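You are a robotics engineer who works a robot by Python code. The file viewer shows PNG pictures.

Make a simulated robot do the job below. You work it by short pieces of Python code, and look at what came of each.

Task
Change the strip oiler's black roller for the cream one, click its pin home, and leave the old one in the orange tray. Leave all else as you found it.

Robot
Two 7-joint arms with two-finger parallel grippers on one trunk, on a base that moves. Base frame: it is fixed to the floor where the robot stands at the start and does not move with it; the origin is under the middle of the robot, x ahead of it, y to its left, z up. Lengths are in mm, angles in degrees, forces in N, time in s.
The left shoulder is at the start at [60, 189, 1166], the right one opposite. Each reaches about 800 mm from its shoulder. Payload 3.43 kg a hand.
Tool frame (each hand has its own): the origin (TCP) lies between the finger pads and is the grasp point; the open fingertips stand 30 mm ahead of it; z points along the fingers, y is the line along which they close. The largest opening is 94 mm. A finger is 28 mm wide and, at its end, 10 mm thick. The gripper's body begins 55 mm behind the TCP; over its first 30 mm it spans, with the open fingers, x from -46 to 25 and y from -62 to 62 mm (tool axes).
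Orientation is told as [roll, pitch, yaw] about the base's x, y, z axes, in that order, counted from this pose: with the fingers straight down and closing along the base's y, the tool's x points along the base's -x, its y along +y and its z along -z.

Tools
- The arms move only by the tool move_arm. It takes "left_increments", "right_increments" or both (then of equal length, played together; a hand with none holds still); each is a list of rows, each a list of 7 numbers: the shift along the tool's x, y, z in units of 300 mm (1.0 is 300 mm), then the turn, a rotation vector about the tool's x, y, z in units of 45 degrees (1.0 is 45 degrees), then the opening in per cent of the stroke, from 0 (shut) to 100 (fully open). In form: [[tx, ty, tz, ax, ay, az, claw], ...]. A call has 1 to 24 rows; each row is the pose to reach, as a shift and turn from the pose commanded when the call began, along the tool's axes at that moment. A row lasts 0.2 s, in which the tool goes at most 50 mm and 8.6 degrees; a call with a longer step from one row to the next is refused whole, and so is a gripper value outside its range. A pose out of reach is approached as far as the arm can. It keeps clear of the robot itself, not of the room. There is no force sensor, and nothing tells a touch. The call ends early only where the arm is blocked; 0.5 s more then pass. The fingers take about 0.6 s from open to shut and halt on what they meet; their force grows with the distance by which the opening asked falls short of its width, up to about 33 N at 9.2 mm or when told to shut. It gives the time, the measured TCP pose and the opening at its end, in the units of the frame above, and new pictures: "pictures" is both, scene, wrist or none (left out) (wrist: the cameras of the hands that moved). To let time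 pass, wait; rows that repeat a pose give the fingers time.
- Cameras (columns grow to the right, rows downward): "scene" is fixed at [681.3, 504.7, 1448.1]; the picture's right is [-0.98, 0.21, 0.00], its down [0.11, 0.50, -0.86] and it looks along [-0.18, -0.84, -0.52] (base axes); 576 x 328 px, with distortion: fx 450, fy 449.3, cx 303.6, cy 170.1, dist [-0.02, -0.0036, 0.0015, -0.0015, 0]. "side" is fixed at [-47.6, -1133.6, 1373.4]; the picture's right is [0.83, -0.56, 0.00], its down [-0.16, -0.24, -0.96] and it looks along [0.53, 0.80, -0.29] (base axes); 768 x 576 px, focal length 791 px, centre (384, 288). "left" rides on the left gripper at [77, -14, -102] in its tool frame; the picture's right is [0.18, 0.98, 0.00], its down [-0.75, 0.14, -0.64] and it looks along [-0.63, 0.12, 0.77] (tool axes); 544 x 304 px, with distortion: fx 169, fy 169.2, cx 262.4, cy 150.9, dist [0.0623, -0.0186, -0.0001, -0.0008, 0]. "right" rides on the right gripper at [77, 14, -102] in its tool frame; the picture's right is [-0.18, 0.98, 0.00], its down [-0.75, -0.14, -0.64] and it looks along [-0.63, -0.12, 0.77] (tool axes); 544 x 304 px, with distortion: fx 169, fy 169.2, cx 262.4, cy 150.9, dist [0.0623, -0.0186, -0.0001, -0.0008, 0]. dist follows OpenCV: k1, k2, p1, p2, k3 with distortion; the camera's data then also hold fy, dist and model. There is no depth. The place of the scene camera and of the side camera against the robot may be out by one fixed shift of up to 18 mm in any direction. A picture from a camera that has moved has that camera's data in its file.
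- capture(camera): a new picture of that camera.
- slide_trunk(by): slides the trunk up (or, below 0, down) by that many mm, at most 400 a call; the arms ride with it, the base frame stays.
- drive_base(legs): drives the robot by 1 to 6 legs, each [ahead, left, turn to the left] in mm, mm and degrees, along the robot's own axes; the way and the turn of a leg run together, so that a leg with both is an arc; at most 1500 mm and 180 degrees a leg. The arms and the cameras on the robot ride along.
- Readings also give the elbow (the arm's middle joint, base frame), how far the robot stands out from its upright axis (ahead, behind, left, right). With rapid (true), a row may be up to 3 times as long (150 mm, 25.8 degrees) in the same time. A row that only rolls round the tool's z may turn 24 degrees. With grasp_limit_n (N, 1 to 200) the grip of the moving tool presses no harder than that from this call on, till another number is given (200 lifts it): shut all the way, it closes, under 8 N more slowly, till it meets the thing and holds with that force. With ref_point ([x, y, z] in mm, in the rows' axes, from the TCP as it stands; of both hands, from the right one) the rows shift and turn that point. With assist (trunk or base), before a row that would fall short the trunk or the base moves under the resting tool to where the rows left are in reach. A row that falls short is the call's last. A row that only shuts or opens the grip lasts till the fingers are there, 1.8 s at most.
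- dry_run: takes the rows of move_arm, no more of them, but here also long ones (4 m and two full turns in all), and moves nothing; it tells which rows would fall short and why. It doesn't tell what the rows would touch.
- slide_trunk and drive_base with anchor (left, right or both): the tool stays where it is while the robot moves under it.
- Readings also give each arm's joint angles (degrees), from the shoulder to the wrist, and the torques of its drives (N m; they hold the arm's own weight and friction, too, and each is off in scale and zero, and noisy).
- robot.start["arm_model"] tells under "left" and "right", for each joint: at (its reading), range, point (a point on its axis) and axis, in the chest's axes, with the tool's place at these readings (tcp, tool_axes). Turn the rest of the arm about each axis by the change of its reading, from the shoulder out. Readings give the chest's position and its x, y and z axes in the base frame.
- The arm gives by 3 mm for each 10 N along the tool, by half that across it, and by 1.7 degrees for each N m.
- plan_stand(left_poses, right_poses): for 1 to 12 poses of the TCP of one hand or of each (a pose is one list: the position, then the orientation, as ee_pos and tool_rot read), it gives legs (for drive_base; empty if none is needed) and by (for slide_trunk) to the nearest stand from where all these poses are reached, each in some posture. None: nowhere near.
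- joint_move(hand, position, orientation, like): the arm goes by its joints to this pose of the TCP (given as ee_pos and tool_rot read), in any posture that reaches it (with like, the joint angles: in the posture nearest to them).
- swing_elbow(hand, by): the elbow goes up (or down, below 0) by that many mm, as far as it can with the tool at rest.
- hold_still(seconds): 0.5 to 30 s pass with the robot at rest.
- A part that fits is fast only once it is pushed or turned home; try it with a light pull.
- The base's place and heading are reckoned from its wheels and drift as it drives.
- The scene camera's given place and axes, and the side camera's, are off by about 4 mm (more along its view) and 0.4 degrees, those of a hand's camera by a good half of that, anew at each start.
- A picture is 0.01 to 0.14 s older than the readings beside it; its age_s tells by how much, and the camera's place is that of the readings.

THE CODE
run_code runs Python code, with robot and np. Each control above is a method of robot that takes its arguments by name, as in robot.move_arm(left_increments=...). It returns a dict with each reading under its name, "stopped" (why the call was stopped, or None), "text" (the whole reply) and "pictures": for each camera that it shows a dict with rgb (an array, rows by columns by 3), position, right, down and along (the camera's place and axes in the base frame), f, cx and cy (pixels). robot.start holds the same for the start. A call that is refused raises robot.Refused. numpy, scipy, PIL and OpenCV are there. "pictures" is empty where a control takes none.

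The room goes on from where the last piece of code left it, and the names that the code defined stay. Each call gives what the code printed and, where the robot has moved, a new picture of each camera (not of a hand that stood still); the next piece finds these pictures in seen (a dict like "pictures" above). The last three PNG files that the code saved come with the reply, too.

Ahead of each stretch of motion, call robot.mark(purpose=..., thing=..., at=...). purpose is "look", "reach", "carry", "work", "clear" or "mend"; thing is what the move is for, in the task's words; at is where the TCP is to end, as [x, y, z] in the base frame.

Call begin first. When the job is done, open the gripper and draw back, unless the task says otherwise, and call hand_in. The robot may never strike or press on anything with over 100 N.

Request:
begin()

```text
The code runs in /workdir/runs/start0.
time: 0.0
left_ee_pos: [338.1, 93.2, 1116.5]
left_tool_rot: [0.0, 0.1, 0.0]
left_gripper_width: 93.8
left_joint angles: [-19.2, -1.8, 14.8, 117.4, 0.0, 49.6, 19.2]
left_joint torques: [0.89, -6.44, -7.07, -4.68, -0.11, -0.02, 0.08]
left_elbow: [121.9, 169.1, 1471.2]
right_ee_pos: [347.6, -224.2, 1144.3]
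right_tool_rot: [0.0, 0.0, 0.1]
right_gripper_width: 94.2
right_joint angles: [6.8, -2.3, 9.5, 118.0, 0.0, 54.8, -6.8]
right_joint torques: [0.12, -6.78, -7.11, -4.41, -0.02, 0.04, 0.03]
right_elbow: [107.3, -193.1, 1478.4]
trunk travel left (down, up): [-738.0, 252.0]
robot x, y, heading: [2.3, -2.4, 0.1]
stands out: [394.0, 230.0, 272.0, 286.0]
chest position: [0.7, 0.6, 1165.9]
chest axes: [[1.0, 0.0, -0.0007], [0.0, 1.0, 0.0003], [0.0007, -0.0003, 1.0]]
at 0 s; pictures: scene, right, left, side
```

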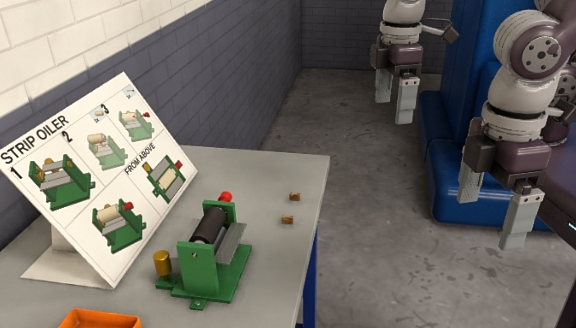

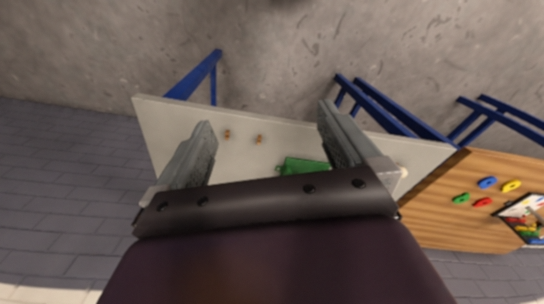

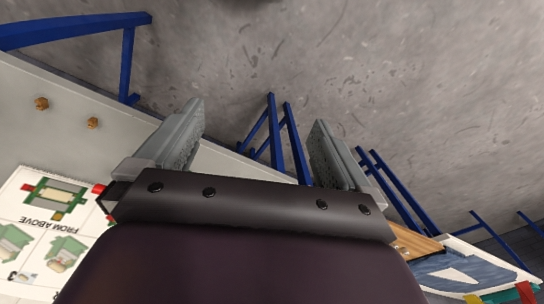

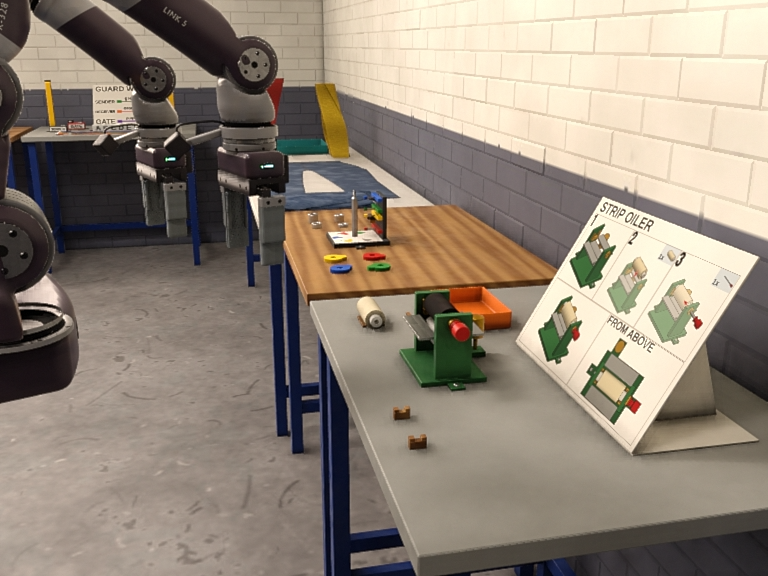

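```python
from PIL import Image
import cv2, json
st=robot.start
print({k:v for k,v in st.items() if k not in('pictures','text')})
for k,p in st['pictures'].items():
    print(k,{a:b for a,b in p.items() if a!='rgb'},p['rgb'].shape)
def crop(p,box,s,name):
    im=Image.fromarray(p['rgb'] if isinstance(p,dict) else p).crop(box)
    im=im.resize((im.width*s,im.height*s),Image.LANCZOS); im.save(name)
P0=st['pictures']
crop(P0['scene'],(0,60,320,328),4,'a.png')
crop(P0['side'],(500,180,768,470),4,'b.png')
crop(P0['side'],(340,270,530,460),6,'c.png')
```

```text
{'stopped': None, 'time': 0.0, 'left_ee_pos': [338.1, 93.2, 1116.5], 'left_tool_rot': [0.0, 0.1, 0.0], 'left_gripper_width': 93.8, 'left_joint angles': [-19.2, -1.8, 14.8, 117.4, 0.0, 49.6, 19.2], 'left_joint torques': [0.89, -6.44, -7.07, -4.68, -0.11, -0.02, 0.08], 'left_elbow': [121.9, 169.1, 1471.2], 'right_ee_pos': [347.6, -224.2, 1144.3], 'right_tool_rot': [0.0, 0.0, 0.1], 'right_gripper_width': 94.2, 'right_joint angles': [6.8, -2.3, 9.5, 118.0, 0.0, 54.8, -6.8], 'right_joint torques': [0.12, -6.78, -7.11, -4.41, -0.02, 0.04, 0.03], 'right_elbow': [107.3, -193.1, 1478.4], 'trunk travel left (down, up)': [-738.0, 252.0], 'robot x, y, heading': [2.3, -2.4, 0.1], 'stands out': [394.0, 230.0, 272.0, 286.0], 'chest position': [0.7, 0.6, 1165.9], 'chest axes': [[1.0, 0.0, -0.0007], [0.0, 1.0, 0.0003], [0.0007, -0.0003, 1.0]], 'arm_model': {'left': {'at': [-19.17, -1.76, 14.79, 117.37, -0.01, 49.6, 19.17], 'range': [[-129.0, 129.0], [-18.0, 155.0], [-26.0, 95.0], [2.0, 147.0], [-164.0, 164.0], [-115.0, 55.0], [-172.0, 172.0]], 'point': [[59.2, 189.1, -99.6], [59.1, 189.2, 0.4], [54.4, 190.8, 159.1], [120.0, 168.0, 306.0], [203.5, 139.0, 276.4], [335.9, 93.0, 157.3], [336.0, 92.9, 87.3]], 'axis': [[-0.0007, 0.0003, 1.0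], [0.3283, 0.9446, 0.0], [0.3283, 0.9446, 0.0], [0.3283, 0.9446, 0.0], [-0.7198, 0.2502, 0.6476], [0.3284, 0.9445, 0.0], [-0.0007, 0.0002, 1.0]], 'slides': [False, False, False, False, False, False, False], 'tcp': [336.1, 92.9, -47.7], 'tool_axes': [[-1.0, 0.0001, -0.0007], [0.0001, 1.0, -0.0002], [0.0007, -0.0002, -1.0]]}, 'right': {'at': [6.85, -2.27, 9.52, 117.99, -0.01, 54.76, -6.84], 'range': [[-129.0, 129.0], [-18.0, 155.0], [-26.0, 95.0], [2.0, 147.0], [-164.0, 164.0], [-115.0, 55.0], [-172.0, 172.0]], 'point': [[59.2, -188.5, -99.5], [59.1, -188.5, 0.5], [52.8, -187.7, 159.1], [106.7, -194.1, 312.3], [196.8, -205.0, 290.7], [346.0, -222.9, 184.7], [346.1, -222.9, 114.7]], 'axis': [[0.0007, -0.0003, -1.0], [0.1193, 0.9929, -0.0002], [0.1193, 0.9929, -0.0002], [0.1193, 0.9929, -0.0002], [0.8113, -0.0976, -0.5764], [0.1192, 0.9929, -0.0003], [0.0007, -0.0004, -1.0]], 'slides': [False, False, False, False, False, False, False], 'tcp': [346.2, -223.0, -20.3], 'tool_axes': [[-1.0, 0.0, -0.0007], [0.0, 1.0, -0.0004], [0.0007, -0.0004, -1.0]]}}}
scene {'position': array([ 681.3,  504.7, 1448.1]), 'right': array([-0.9781,  0.208 ,  0.    ]), 'down': array([ 0.1073,  0.5049, -0.8565]), 'along': array([-0.1781, -0.8378, -0.5162]), 'f': 450.0, 'cx': 303.6, 'cy': 170.1, 'fy': 449.3, 'dist': array([-0.02  , -0.0036,  0.0015, -0.0015,  0.    ]), 'model': 'radial', 'age_s': 0.028} (328, 576, 3)
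right {'position': array([ 272.3, -208.9, 1247.2]), 'right': array([ 1.858e-01,  9.826e-01, -9.000e-04]), 'down': array([ 0.7541, -0.142 ,  0.6413]), 'along': array([ 0.6299, -0.12  , -0.7673]), 'f': 169.0, 'cx': 262.4, 'cy': 150.9, 'fy': 169.2, 'dist': array([ 0.0623, -0.0186, -0.0001, -0.0008,  0.    ]), 'model': 'radial', 'age_s': 0.045} (304, 544, 3)
left {'position': array([ 260.7,   77. , 1219.4]), 'right': array([-1.849e-01,  9.827e-01, -5.000e-04]), 'down': array([0.7527, 0.142 , 0.6429]), 'along': array([ 0.6318,  0.1185, -0.766 ]), 'f': 169.0, 'cx': 262.4, 'cy': 150.9, 'fy': 169.2, 'dist': array([ 0.0623, -0.0186, -0.0001, -0.0008,  0.    ]), 'model': 'radial', 'age_s': 0.029} (304, 544, 3)
side {'position': array([  -47.6, -1133.6,  1373.4]), 'right': array([ 0.8318, -0.5551,  0.    ]), 'down': array([-0.1617, -0.2424, -0.9566]), 'along': array([ 0.531 ,  0.7957, -0.2914]), 'f': 791.3, 'cx': 384.0, 'cy': 288.0, 'age_s': 0.022} (576, 768, 3)
at 0 s; pictures: a.png, b.png, c.png
```

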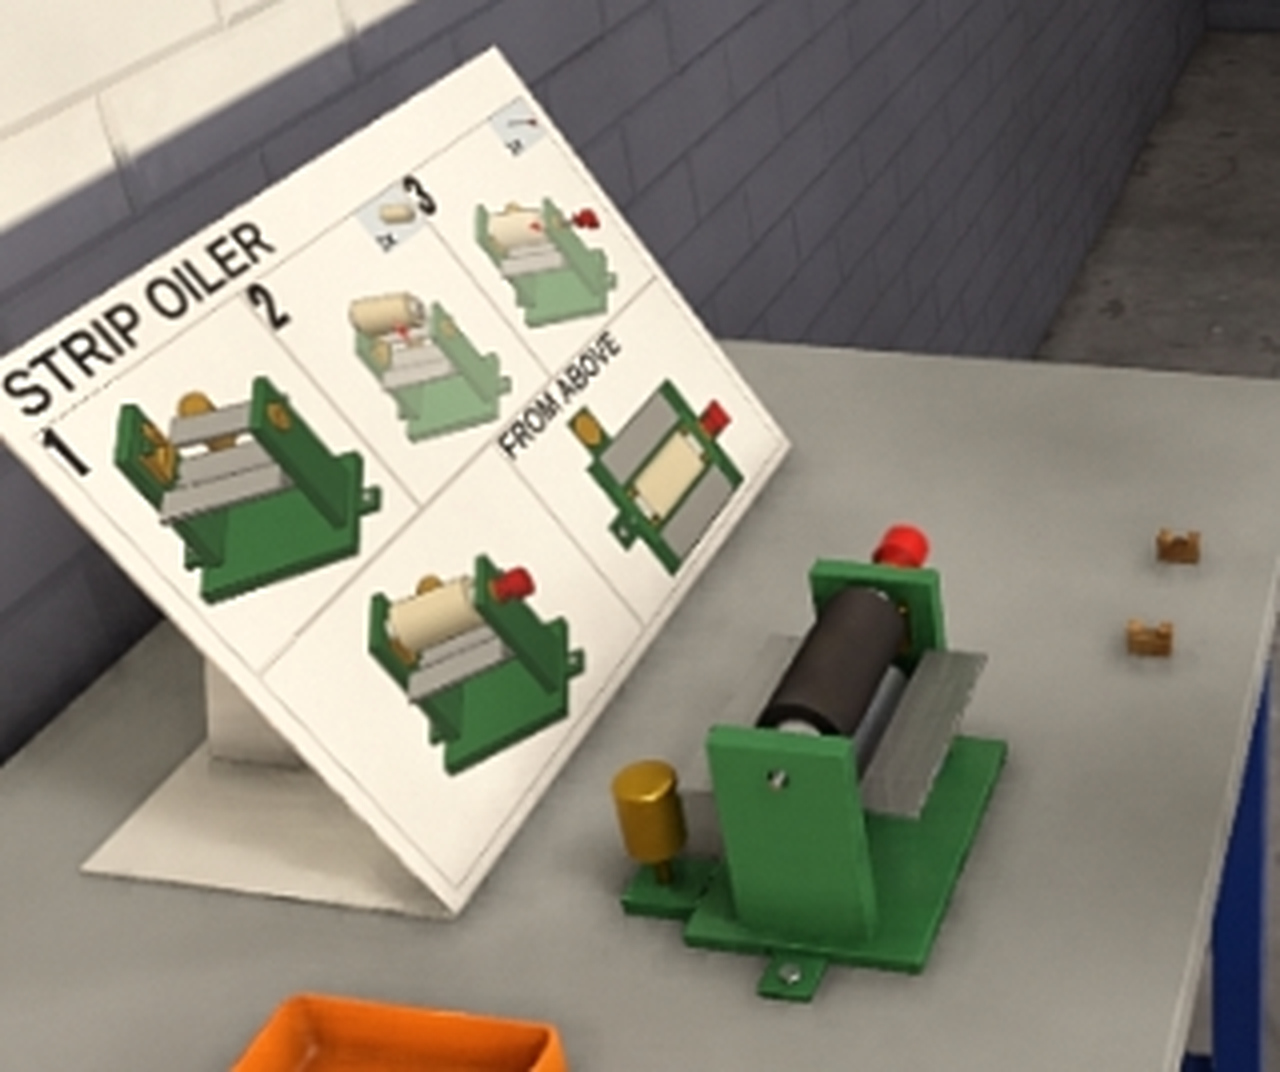

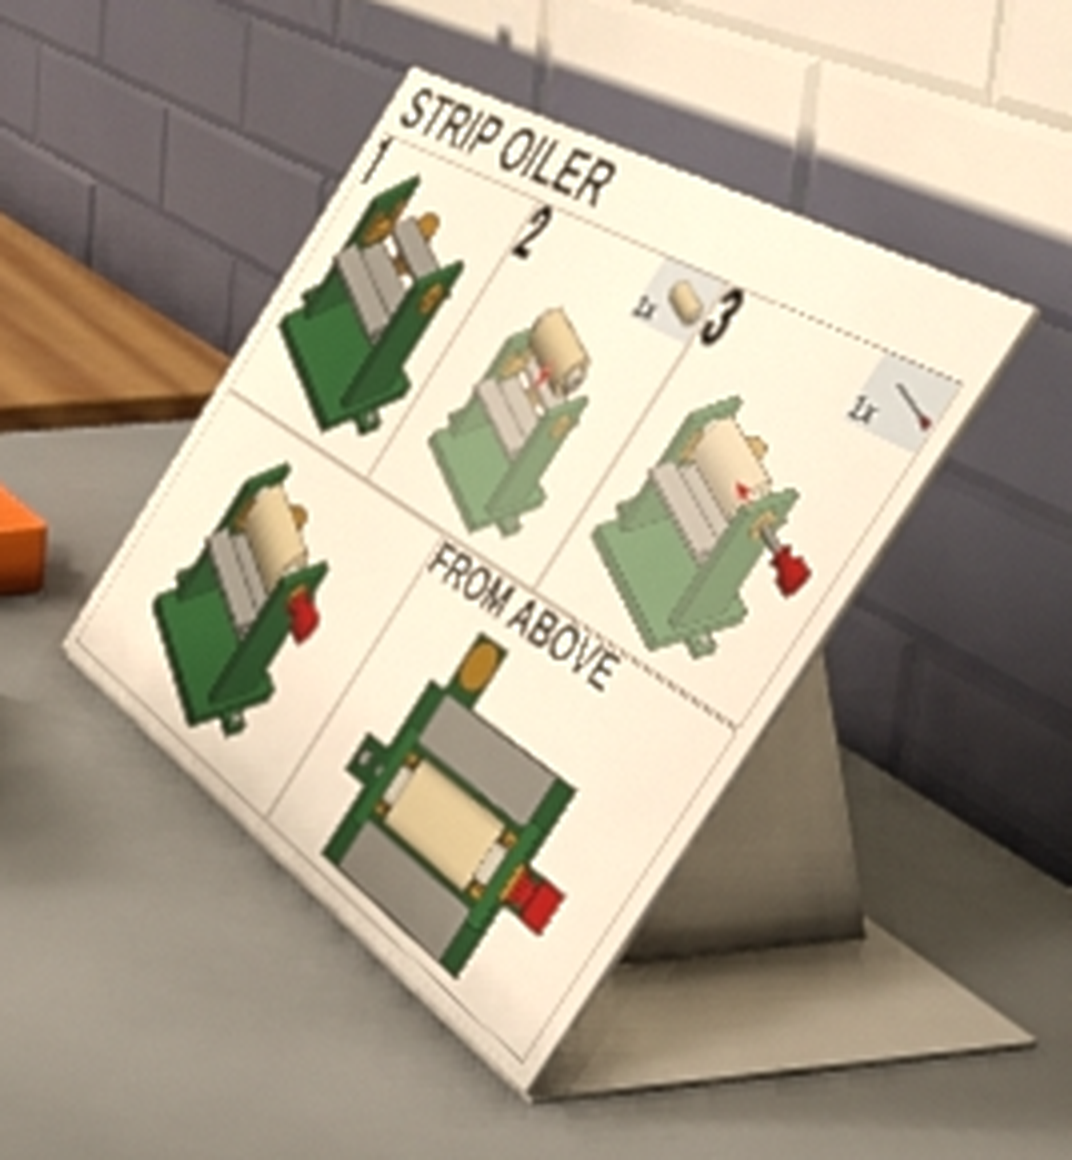

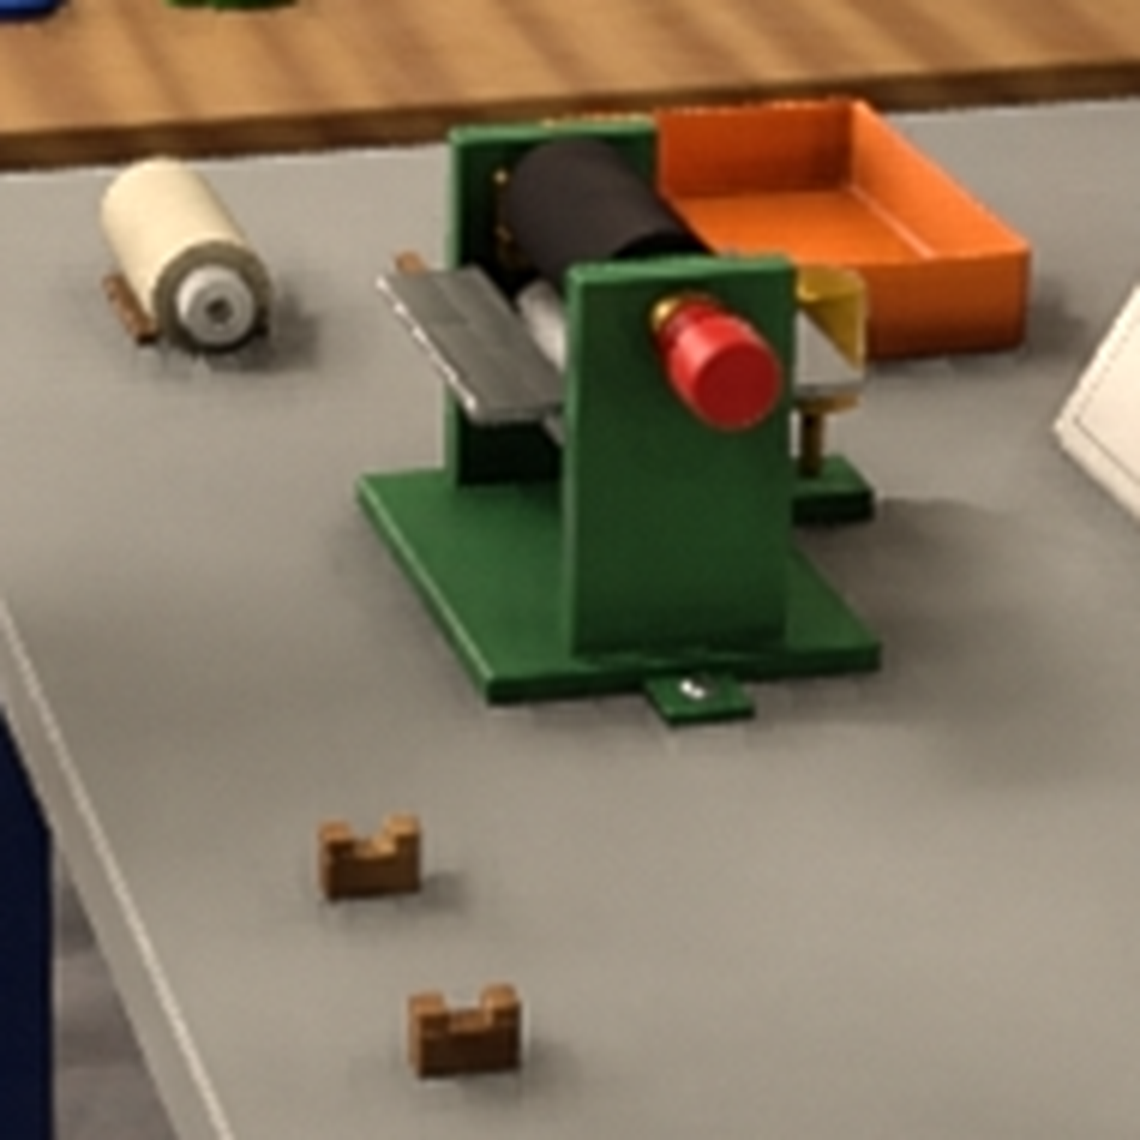

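```python
from scipy.spatial.transform import Rotation as Rot
from scipy.optimize import least_squares
from PIL import ImageDraw
np.set_printoptions(precision=2,suppress=True,linewidth=160)
def Kd(p):
    K=np.array([[p['f'],0,p['cx']],[0,p.get('fy',p['f']),p['cy']],[0,0,1.]])
    return K,np.array(p.get('dist',np.zeros(5)),float)
def Rc(p):
    M=np.array([p['right'],p['down'],p['along']],float)
    U,_,V=np.linalg.svd(M); return U@V
def proj(p,X):
    X=np.atleast_2d(np.array(X,float)); K,d=Kd(p)
    Xc=(X-p['position'])@Rc(p).T
    uv,_=cv2.projectPoints(Xc,np.zeros(3),np.zeros(3),K,d)
    return uv[:,0,:]
def ray(p,uv):
    K,d=Kd(p)
    n=cv2.undistortPointsIter(np.array([[uv]],float),K,d,None,None,(3,100,1e-9))[0,0]
    v=Rc(p).T@np.array([n[0],n[1],1.]); return np.array(p['position'],float),v/np.linalg.norm(v)
def tri(*obs):
    A=np.zeros((3,3));b=np.zeros(3);rs=[]
    for p,uv in obs:
        o,v=ray(p,uv);M=np.eye(3)-np.outer(v,v);A+=M;b+=M@o;rs.append((o,M))
    X=np.linalg.solve(A,b)
    return X,np.array([np.linalg.norm(M@(X-o)) for o,M in rs])
def onz(p,uv,z):
    o,v=ray(p,uv);return o+v*(z-o[2])/v[2]
def gcrop(p,box,s,name,step=10,pts=None,lines=None,gain=1.0):
    a=p['rgb']
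    if gain!=1.0: a=(255*(a/255.)**(1/gain)).astype(np.uint8)
    im=Image.fromarray(a).crop(box); im=im.resize((im.width*s,im.height*s),Image.BICUBIC)
    d=ImageDraw.Draw(im)
    T=lambda u,v:((u-box[0]+.5)*s,(v-box[1]+.5)*s)
    if step:
        for u in range((box[0]//step+1)*step,box[2],step):
            x=T(u,0)[0]; d.line([(x,0),(x,8)],fill=(0,255,255)); d.text((x+2,8),str(u),fill=(0,255,255))
        for v in range((box[1]//step+1)*step,box[3],step):
            y=T(0,v)[1]; d.line([(0,y),(8,y)],fill=(0,255,255)); d.text((10,y-5),str(v),fill=(0,255,255))
    if pts is not None:
        for u,v in proj(p,pts):
            x,y=T(u,v); d.ellipse([x-2,y-2,x+2,y+2],fill=(255,0,255))
    if lines is not None:
        for L in lines:
            d.line([T(u,v) for u,v in proj(p,L)],fill=(255,0,255),width=1)
    im.save(name); return im
def cp(box,s,x,y): return (box[0]+x/s-.5,box[1]+y/s-.5)
S,D=P0['scene'],P0['side']
bs=(0,60);bd=(340,270)
for n,a,b in [('knob',(903,548),(725,372)),('blkfar',(1178,548),(465,1035)),('blknear',(1150,638),(370,860)),
  ('base -y -x top',(1004,743),(490,683)),('base +y -x top',(921,962),(360,480)),
  ('cheek -y top -x',(936,568),(572,272)),('cheek -y top +x',(815,562),(793,262)),
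  ('cheek +y top -x',(852,738),(450,132)),('cheek +y top +x',(712,728),(655,124)),('tray corner +x -y',(298,997),(1028,250))]:
    print(n,*tri((S,cp(bs,4,*a)),(D,cp(bd,6,*b))))
gcrop(S,(140,180,260,320),9,'a.png',gain=1.3)
gcrop(D,(390,280,500,400),10,'b.png',gain=1.3)
gcrop(D,(120,120,320,280),6,'c.png')
```

```text
knob [ 683.7  -242.32  950.89] [5.02 5.02]
blkfar [ 526.44 -348.12  855.95] [3.88 3.88]
blknear [ 558.05 -264.81  857.5 ] [4. 4.]
base -y -x top [ 644.72 -195.87  857.54] [4.46 4.46]
base +y -x top [696.32 -59.12 859.24] [5.57 5.57]
cheek -y top -x [ 669.46 -196.21  968.03] [4.53 4.53]
cheek -y top +x [ 725.28 -218.31  965.55] [5.58 5.58]
cheek +y top -x [712.66 -81.02 969.2 ] [4.98 4.98]
cheek +y top +x [ 769.38 -103.22  966.87] [5.56 5.56]
tray corner +x -y [945.9  -71.44 884.58] [7.89 7.89]
at 0 s; pictures: a.png, b.png, c.png
```

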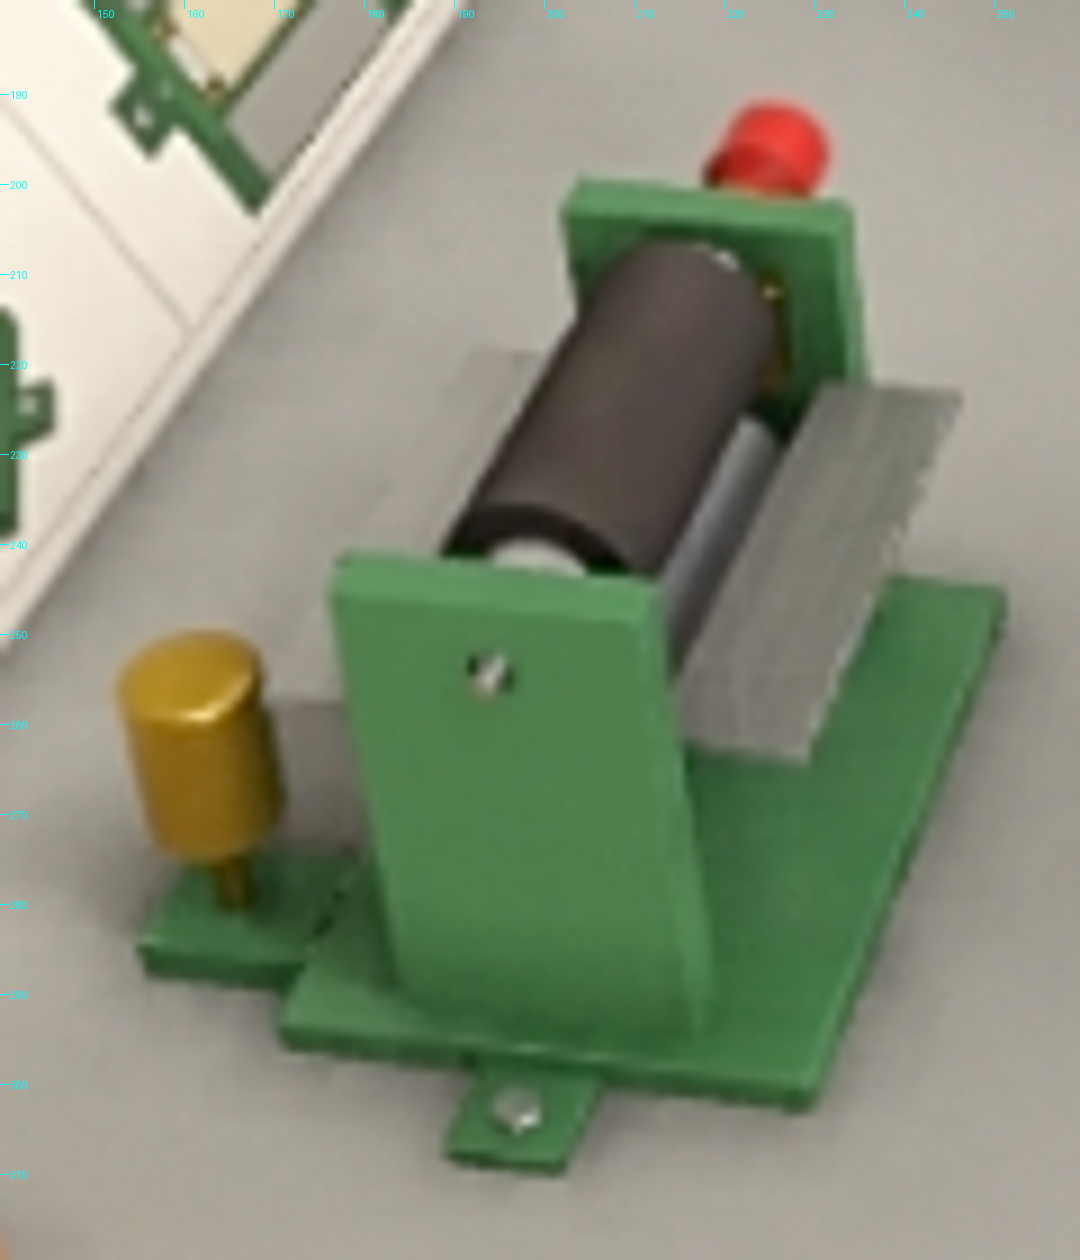

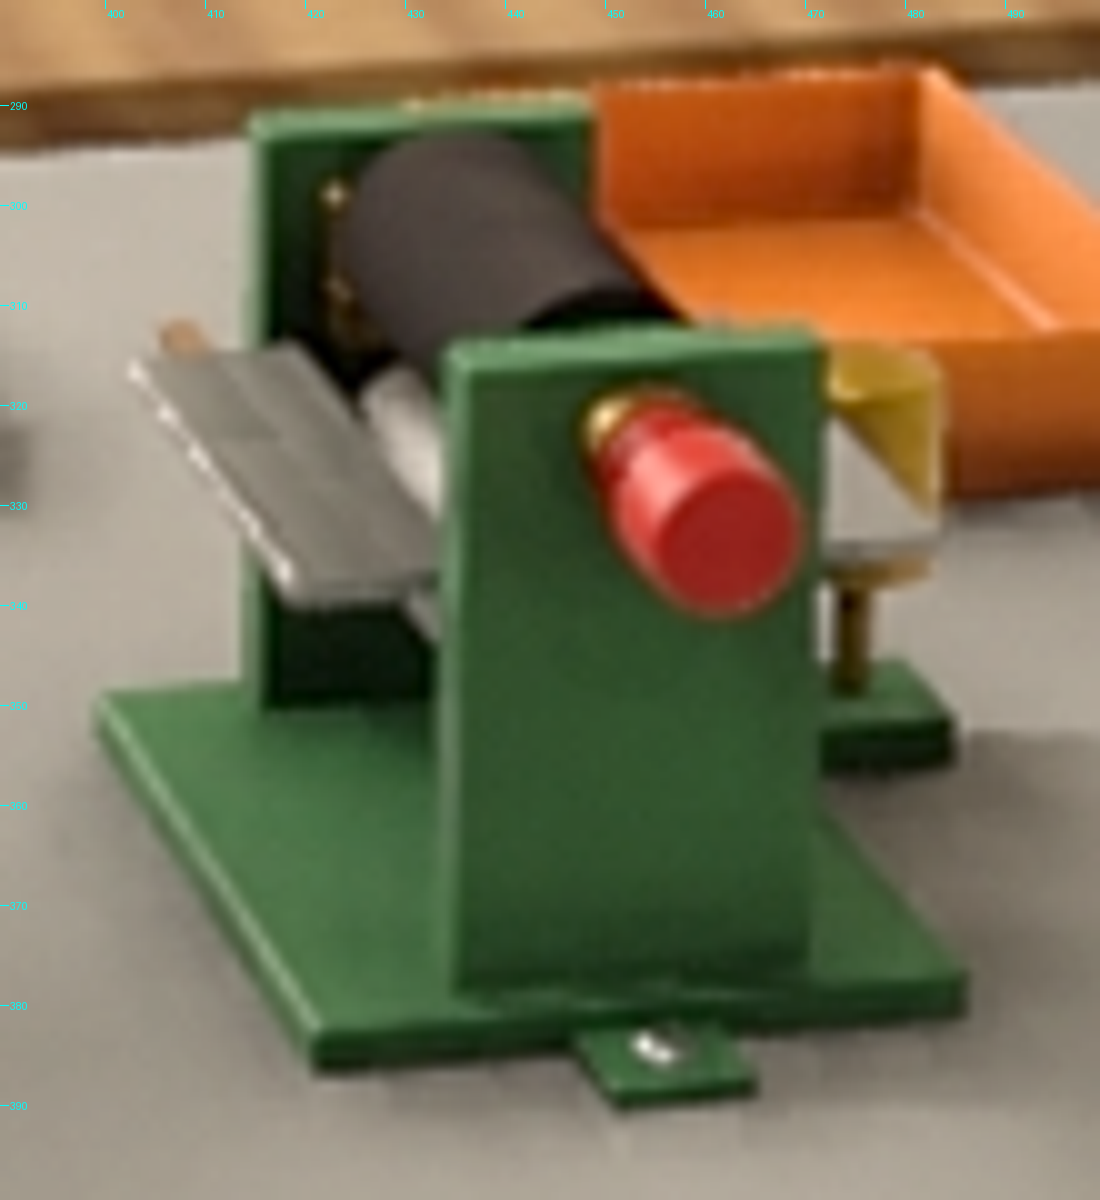

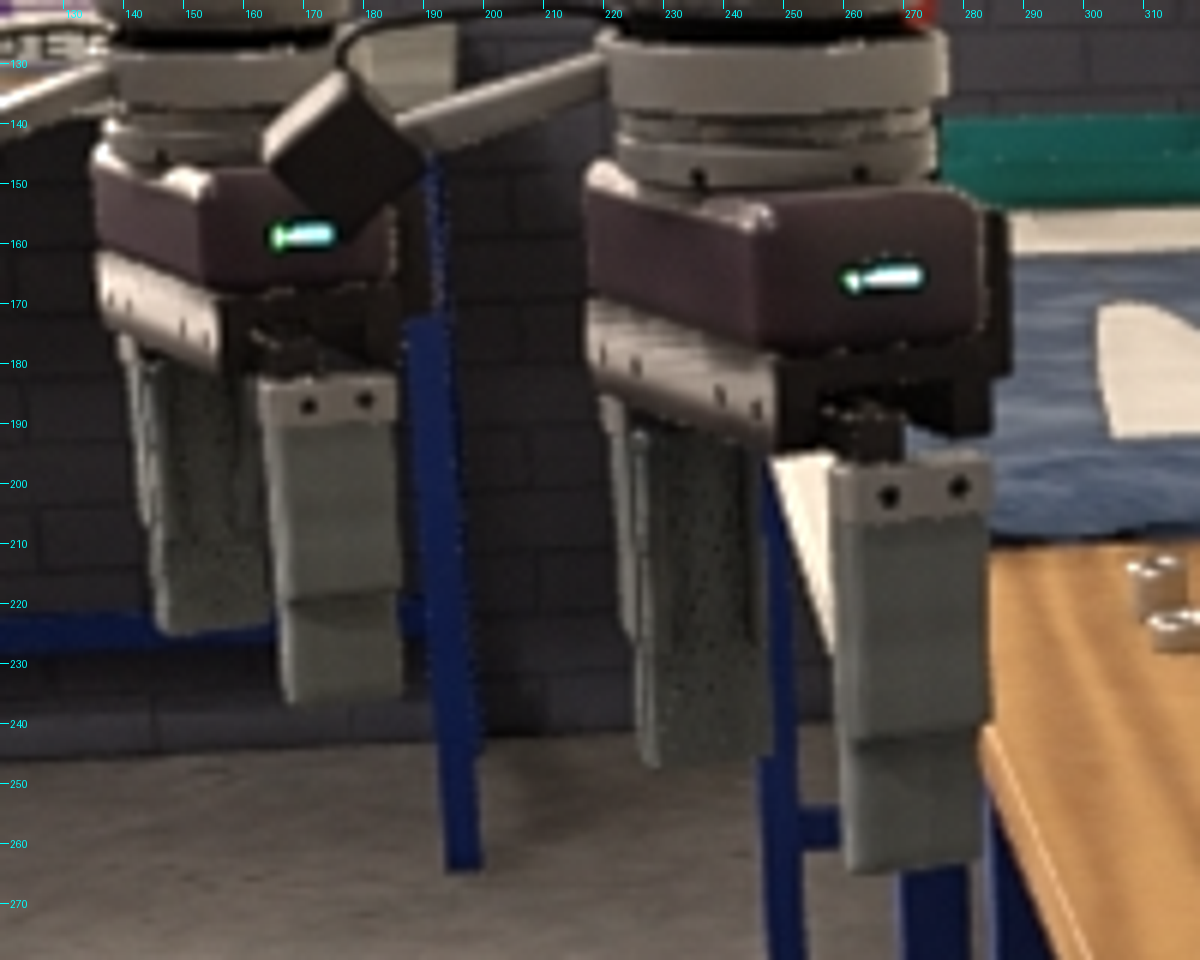

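```python
R0=np.diag([-1.,1,-1])
def rotm(rpy): return Rot.from_euler('xyz',rpy,degrees=True).as_matrix()@R0
def rpy(R): return Rot.from_matrix(R@R0.T).as_euler('xyz',degrees=True)
def pose(r,h): return np.array(r[h+'_ee_pos'],float),rotm(r[h+'_tool_rot'])
def fing(r,h):
    p,R=pose(r,h);w=r[h+'_gripper_width']/2;L=[]
    for s in(-1,1):
        L.append(np.array([[x,s*(w+t),30] for x,t in[(-14,0),(14,0),(14,10),(-14,10),(-14,0)]])@R.T+p)
    return L
L=fing(st,'left')+fing(st,'right')
gcrop(D,(130,170,300,280),7,'a.png',lines=L,gain=1.3)
gcrop(S,(360,60,430,140),12,'b.png',lines=L,gain=1.3)
gcrop(S,(450,150,560,260),9,'c.png',lines=L,gain=1.3)
zt=848
for n,p,uv in [('tbl corner S',S,(330,156)),('tbl edge S',S,(296,327)),('tbl near corner D',D,(419,557)),('tbl far corner D',D,(310,302)),('tbl far2',D,(540,284)),
 ('card1',S,cp(bs,4,455,915)),('card2',S,cp(bs,4,790,450))]:
    print(n,onz(p,uv,zt))
print('cream',onz(D,cp(bd,6,215,305),zt+22),onz(D,cp(bd,6,152,205),zt+22))
for q in[(1028,250),(858,103),(655,112)]: print('tray',onz(D,cp(bd,6,*q),884))
for q in[(298,997),(555,1025)]: print('trayS',onz(S,cp(bs,4,*q),884))
print('base',onz(S,(440,222),0),onz(S,(423,130),0))
print('cardtop',tri((S,cp(bs,4,495,47)),(D,cp((500,180),4,1037,308))))
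```

```text
tbl corner S [ 388.28 -527.28  848.  ]
tbl edge S [589.87  15.53 848.  ]
tbl near corner D [ 389.37 -546.71  848.  ]
tbl far corner D [719.84 303.48 848.  ]
tbl far2 [1228.17  126.93  848.  ]
card1 [ 895.55 -136.77  848.  ]
card2 [ 743.7  -517.08  848.  ]
cream [737.3   72.61 870.  ] [775.88 171.15 870.  ]
tray [963.07 -61.58 884.  ]
tray [1024.53   94.23  884.  ]
tray [957.65 125.65 884.  ]
trayS [938.48 -64.14 884.  ]
trayS [835.3  -28.16 884.  ]
base [ -408.85 -1180.84     0.  ] [ -795.35 -2222.79     0.  ]
cardtop (array([ 886.12, -586.17, 1111.12]), array([8.31, 8.31]))
at 0 s; pictures: a.png, b.png, c.png
```

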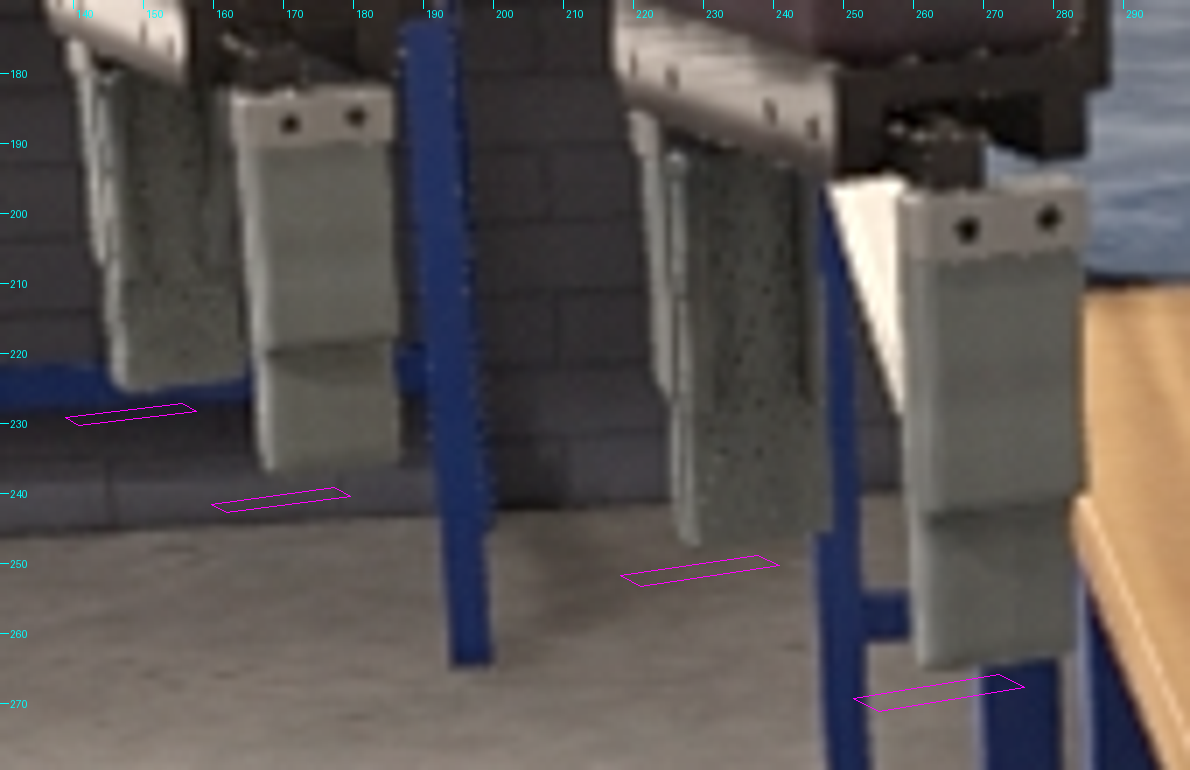

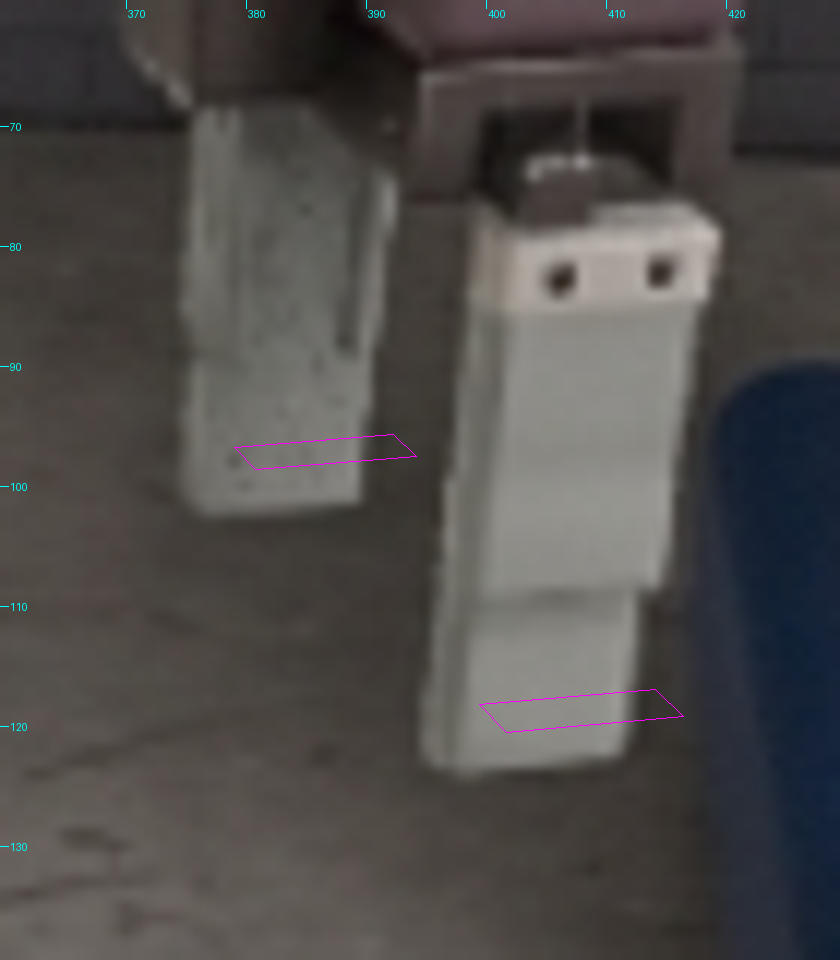

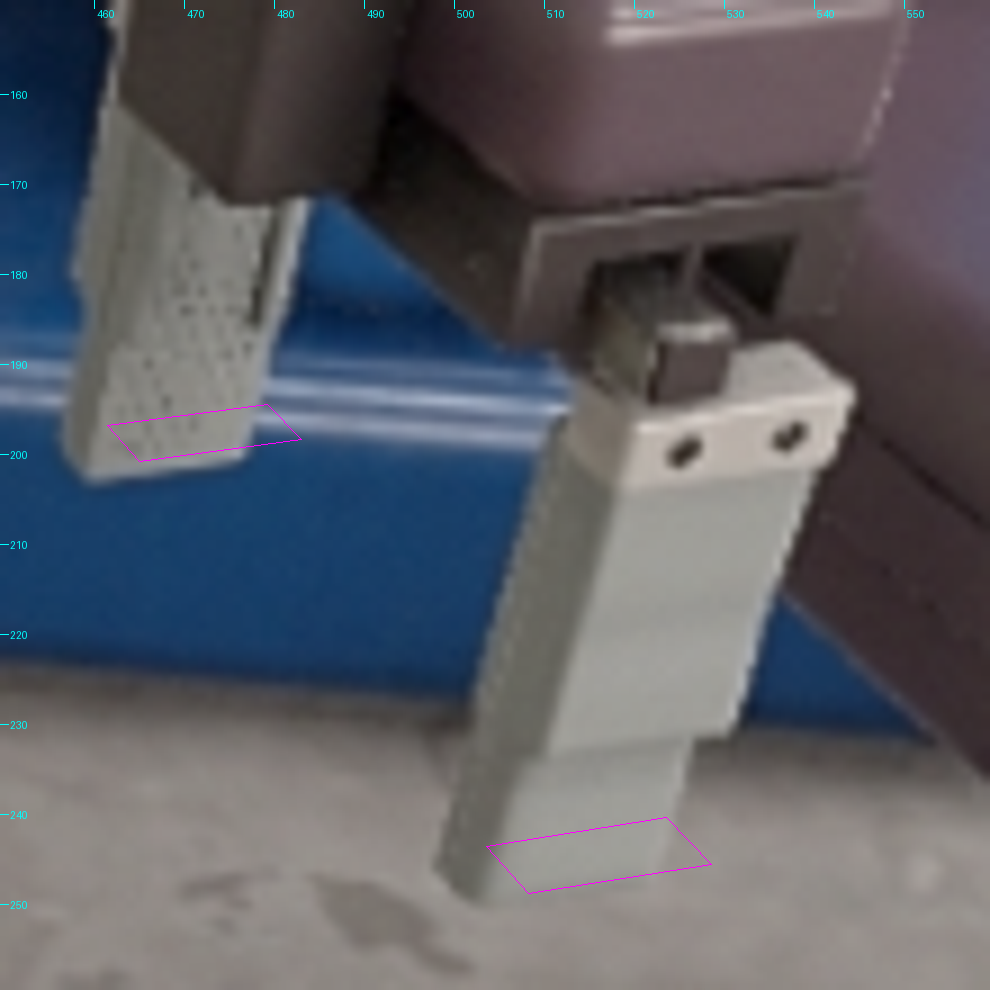

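```python
def adj(p,x):
    q=dict(p);R=Rc(p)@Rot.from_rotvec(np.radians(x[3:6])).as_matrix().T
    q['position']=np.array(p['position'])+x[:3];q['right'],q['down'],q['along']=R;return q
def fp(r,h,x,s,t,z=30):
    p,R=pose(r,h);return p+R@np.array([x,s*(r[h+'_gripper_width']/2+t),z])
# tool x=+14 is base -x
oD=[(fp(st,'left',14,1,0),(125,391)),(fp(st,'left',-14,1,0),(245,383)),(fp(st,'left',14,-1,10),(271,474)),(fp(st,'left',-14,-1,10),(401,462)),
    (fp(st,'right',14,1,0),(690,546)),(fp(st,'right',-14,1,0),(829,533)),(fp(st,'right',14,-1,10),(928,671)),(fp(st,'right',-14,-1,10),(1074,652))]
oD=[(X,cp((130,170),7,*u)) for X,u in oD]
oS=[(fp(st,'right',-14,-1,0),cp((360,60),12,200,517)),(fp(st,'right',14,-1,0),cp((360,60),12,360,502)),(fp(st,'right',-14,1,10),cp((360,60),12,455,775)),(fp(st,'right',14,1,10),cp((360,60),12,622,757)),
    (fp(st,'left',-14,-1,0),cp((450,150),9,90,484)),(fp(st,'left',14,-1,0),cp((450,150),9,245,462)),(fp(st,'left',-14,1,10),cp((450,150),9,478,906))]
a_=lambda x,y:cp((140,180),9,x,y); b_=lambda x,y:cp((390,280),10,x,y)
shared={'base-u-v':(a_(1005,590),b_(315,1035)),'base-u+v':(a_(815,1085),b_(97,697)),
 'nearOut-u':(a_(852,203),b_(462,362)),'nearOut+u':(a_(580,178),b_(822,342)),'nearIn-u':(a_(845,232),b_(445,345)),
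 'farOut-u':(a_(645,622),b_(248,115)),'farOut+u':(a_(330,592),b_(585,100)),'plate-v':(a_(963,392),b_(290,585)),'plate+v':(a_(805,757),b_(130,362)),
 'traycorner':(cp(bs,4,298,997),cp(bd,6,1028,250)),'cardtopR':(cp(bs,4,495,47),cp((500,180),4,1037,308)),'cardbotR':(cp(bs,4,790,445),cp((500,180),4,530,1097)),
 'cardbotL':(cp(bs,4,455,912),cp((500,180),4,65,652)),'blk1':(cp(bs,4,1178,548),cp(bd,6,465,1035)),'blk2':(cp(bs,4,1150,638),cp(bd,6,370,860))}
def res(x):
    s=adj(S,np.r_[x[:3]+x[12:],x[3:6]]);d=adj(D,np.r_[x[6:9]+x[12:],x[9:12]]);r=[]
    for X,u in oS:r+=list((proj(s,X)[0]-u)/.7)
    for X,u in oD:r+=list((proj(d,X)[0]-u)/.7)
    for u,v in shared.values():
        X,_=tri((s,u),(d,v));r+=list((proj(s,X)[0]-u)/.7)+list((proj(d,X)[0]-v)/.7)
    return np.r_[r,x[:3]/3,x[3:6]/.3,x[6:9]/3,x[9:12]/.3,x[12:]/10]
o=least_squares(res,np.zeros(15));x=o.x;print(x,o.cost)
xS=np.r_[x[:3]+x[12:],x[3:6]];xD=np.r_[x[6:9]+x[12:],x[9:12]]
S1,D1=adj(S,xS),adj(D,xD)
PT={}
for n,(u,v) in shared.items():
    PT[n],e=tri((S1,u),(D1,v));print(n,PT[n],e)
for a,b in[('base-u-v','base-u+v'),('nearOut-u','farOut-u'),('nearOut+u','farOut+u'),('plate-v','plate+v'),('cardbotR','cardbotL'),('blk1','blk2')]:
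    d=PT[b]-PT[a];print(a,b,np.linalg.norm(d),np.degrees(np.arctan2(-d[0],d[1])),d[2])
gcrop(P0['left'],(150,0,400,120),4,'a.png',gain=1.5)
gcrop(P0['right'],(120,0,480,220),3,'b.png',gain=1.2)
gcrop(D,(0,0,200,420),3,'c.png',gain=1.5,step=20)
```

```text
[-0.01  1.23  2.17 -0.5   0.07 -0.31 -0.21 -0.91 -2.24 -0.16  0.16  0.31 -2.48  3.61 -0.83] 8.777800287189784
base-u-v [ 632.2  -201.55  857.47] [0.01 0.01]
base-u+v [685.19 -63.   857.42] [0.25 0.25]
nearOut-u [ 657.69 -202.95  965.61] [0.01 0.01]
nearOut+u [ 712.72 -224.67  965.08] [0.65 0.65]
nearIn-u [ 660.41 -194.12  965.03] [0.59 0.59]
farOut-u [705.77 -77.88 964.84] [0.25 0.25]
farOut+u [761.95 -99.88 963.72] [0. 0.]
plate-v [ 638.81 -184.4   926.7 ] [0.12 0.12]
plate+v [680.09 -79.85 925.54] [0.25 0.25]
traycorner [935.68 -72.96 883.41] [0.47 0.47]
cardtopR [ 874.57 -585.7  1113.74] [0.05 0.05]
cardbotR [ 735.33 -532.51  853.63] [0.08 0.08]
cardbotL [ 888.94 -141.6   852.65] [0.98 0.98]
blk1 [ 513.66 -355.5   857.28] [0.19 0.19]
blk2 [ 545.72 -271.74  857.68] [0.01 0.01]
base-u-v base-u+v 148.3367379853406 -20.929003977976354 -0.0468658517112317
nearOut-u farOut-u 134.0014592734638 -21.025053343843904 -0.7639907647468362
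nearOut+u farOut+u 134.1538130012877 -21.529701823603542 -1.3518483497814486
plate-v plate+v 112.41332287294529 -21.541698179643888 -1.1677334804372776
cardbotR cardbotL 420.0045002591373 -21.453510402616356 -0.9778657668300639
blk1 blk2 89.69065263332878 -20.946064091653234 0.3944927949277144
at 0 s; pictures: a.png, b.png, c.png
```

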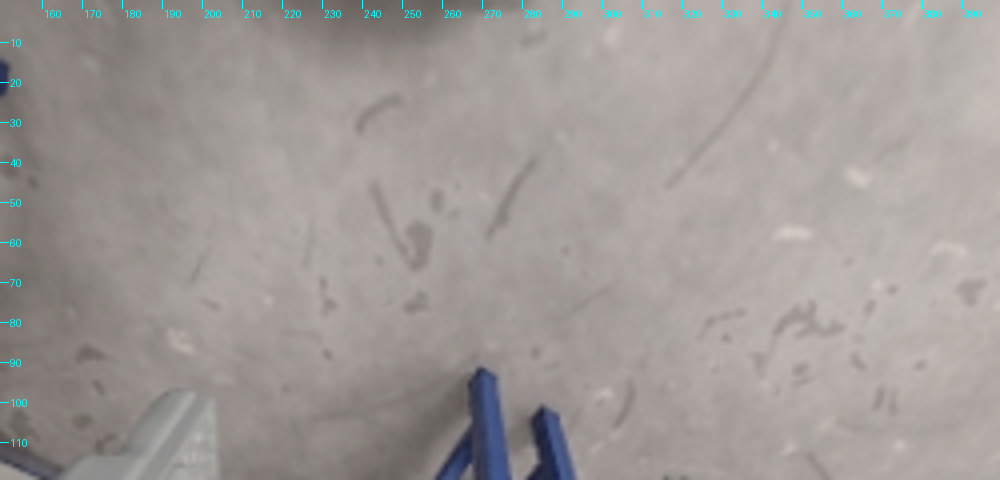

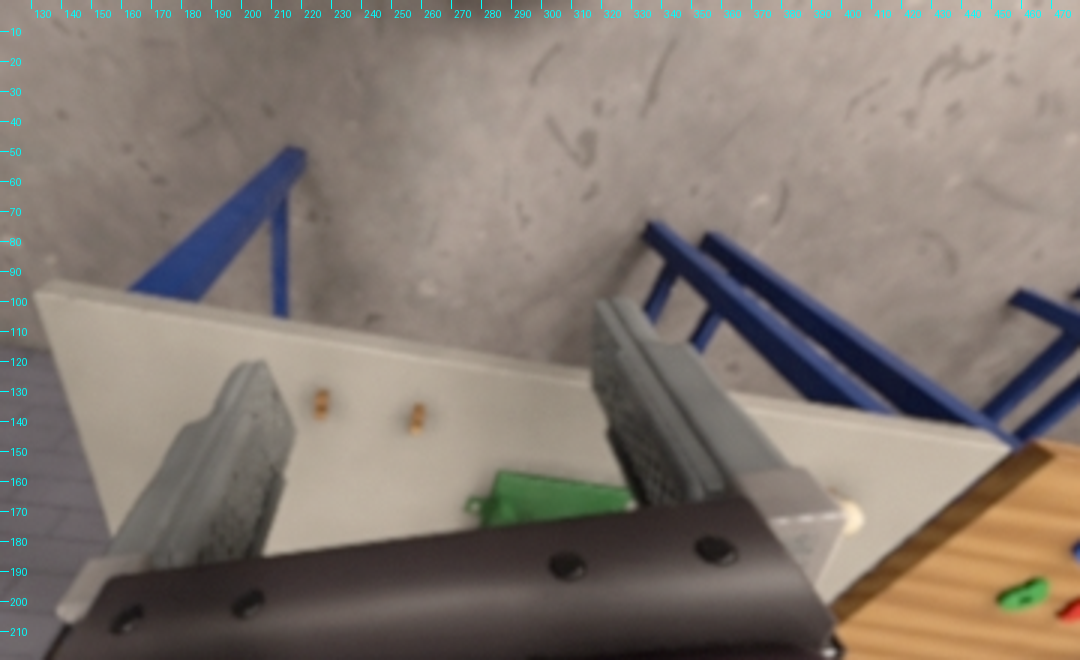

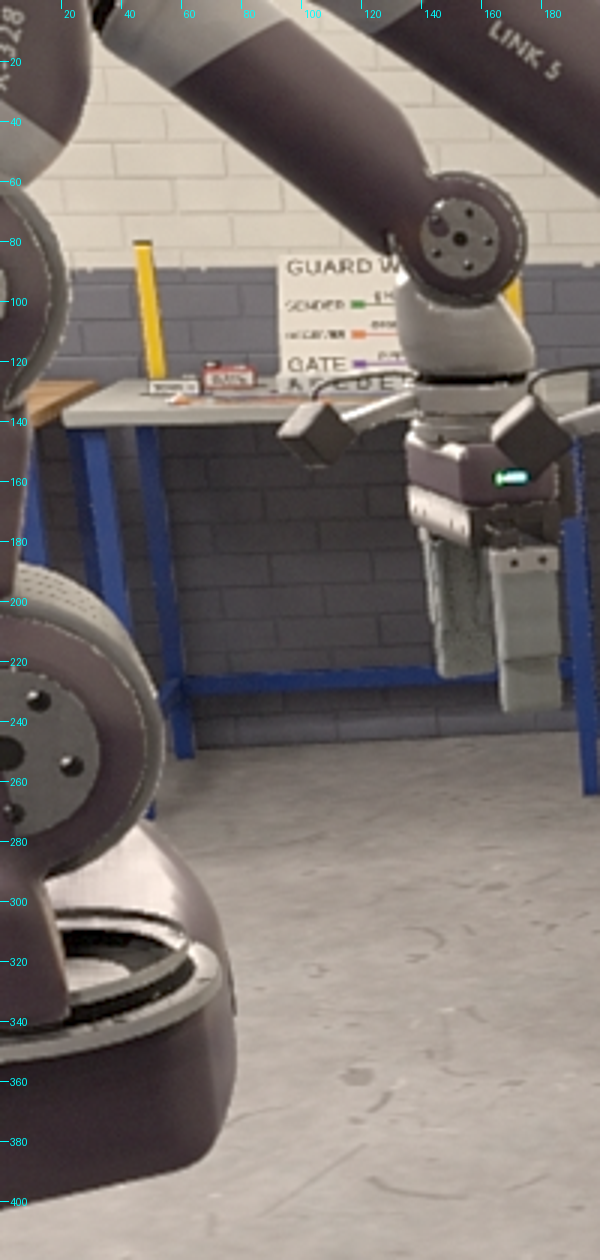

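```python
O=np.array([709.5,-151.3,0]);yaw=-21.3
def Rz(a): return Rot.from_euler('z',a,degrees=True).as_matrix()
def W(u,v,z): return O+Rz(yaw)@np.array([u,v,z],float)
def iW(X): return (np.array(X)-O)@Rz(yaw)
def onv(p,uv,v0):
    o,d=ray(p,uv);o=iW(o);d=d@Rz(yaw);return o+d*(v0-o[1])/d[1]
for n in PT:print(n,iW(PT[n]))
print('hole far',onv(S1,a_(488,672),67))
zt=848
print('edge',iW(onz(S1,(330,156),zt)),iW(onz(S1,(296,327),zt)),iW(onz(D1,(310,302),zt)))
print('cream',iW(onz(D1,cp(bd,6,215,305),zt+22)),iW(onz(D1,cp(bd,6,152,205),zt+22)))
for q in[(1028,250),(858,103),(655,112)]: print('tray',iW(onz(D1,cp(bd,6,*q),883.4)))
for q in[(298,997),(555,1025)]: print('trayS',iW(onz(S1,cp(bs,4,*q),883.4)))
print('knob end',[onv(D1,b_(728,548),v) for v in(-95,-100,-105,-110)])
def circ(u,v,z,r): return np.array([W(u+r*np.cos(t),v,z+r*np.sin(t)) for t in np.linspace(0,2*np.pi,37)])
def box(u0,u1,v0,v1,z0,z1):
    L=[np.array([W(u0,v0,z),W(u1,v0,z),W(u1,v1,z),W(u0,v1,z),W(u0,v0,z)]) for z in(z0,z1)]
    return L+[np.array([W(u,v,z0),W(u,v,z1)]) for u in(u0,u1) for v in(v0,v1)]
za=950
L=box(-30,30,-67,-57,857,964.6)+box(-30,30,57,67,857,964.6)+[circ(0,v,za,20) for v in(-45,45)]+[circ(0,v,za,12) for v in(-85,-105)]+[circ(0,67,za,4)]
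gcrop(S1,(140,180,260,320),9,'a.png',gain=1.3,lines=L)
gcrop(D1,(390,280,500,400),10,'b.png',gain=1.3,lines=L)
gcrop(D1,(345,285,405,340),16,'c.png',gain=1.1)
print('robot now in W',iW([0,0,0]))
```

```text
base-u-v [-53.76 -74.9  857.47]
base-u+v [-54.72  73.44 857.42]
nearOut-u [-29.5  -66.94 965.61]
nearOut+u [ 29.65 -67.18 965.08]
nearIn-u [-30.18 -57.72 965.03]
farOut-u [-30.15  67.05 964.84]
farOut+u [ 30.19  66.96 963.72]
plate-v [-53.84 -56.52 926.7 ]
plate+v [-53.36  55.89 925.54]
traycorner [182.27 155.14 883.41]
cardtopR [ 311.59 -344.76 1113.74]
cardbotR [ 162.53 -345.78  853.63]
cardbotL [163.66  74.22 852.65]
blk1 [-108.29 -261.4   857.28]
blk2 [-108.84 -171.71  857.68]
hole far [  1.71  67.   948.4 ]
edge [-169.6  -488.67  848.  ] [-176.68  105.14  848.  ] [-171.86  400.56  848.  ]
cream [-72.17 196.52 870.  ] [-72.8  299.48 870.  ]
tray [182.97 155.99 883.4 ]
tray [182.08 318.92 883.4 ]
tray [109.73 323.72 883.4 ]
trayS [181.68 155.41 883.4 ]
trayS [ 71.04 152.17 883.4 ]
knob end [array([  5.58, -95.  , 942.23]), array([   3.95, -100.  ,  944.19]), array([   2.31, -105.  ,  946.14]), array([   0.68, -110.  ,  948.1 ])]
robot now in W [-715.99 -116.76    0.  ]
at 0 s; pictures: a.png, b.png, c.png
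```

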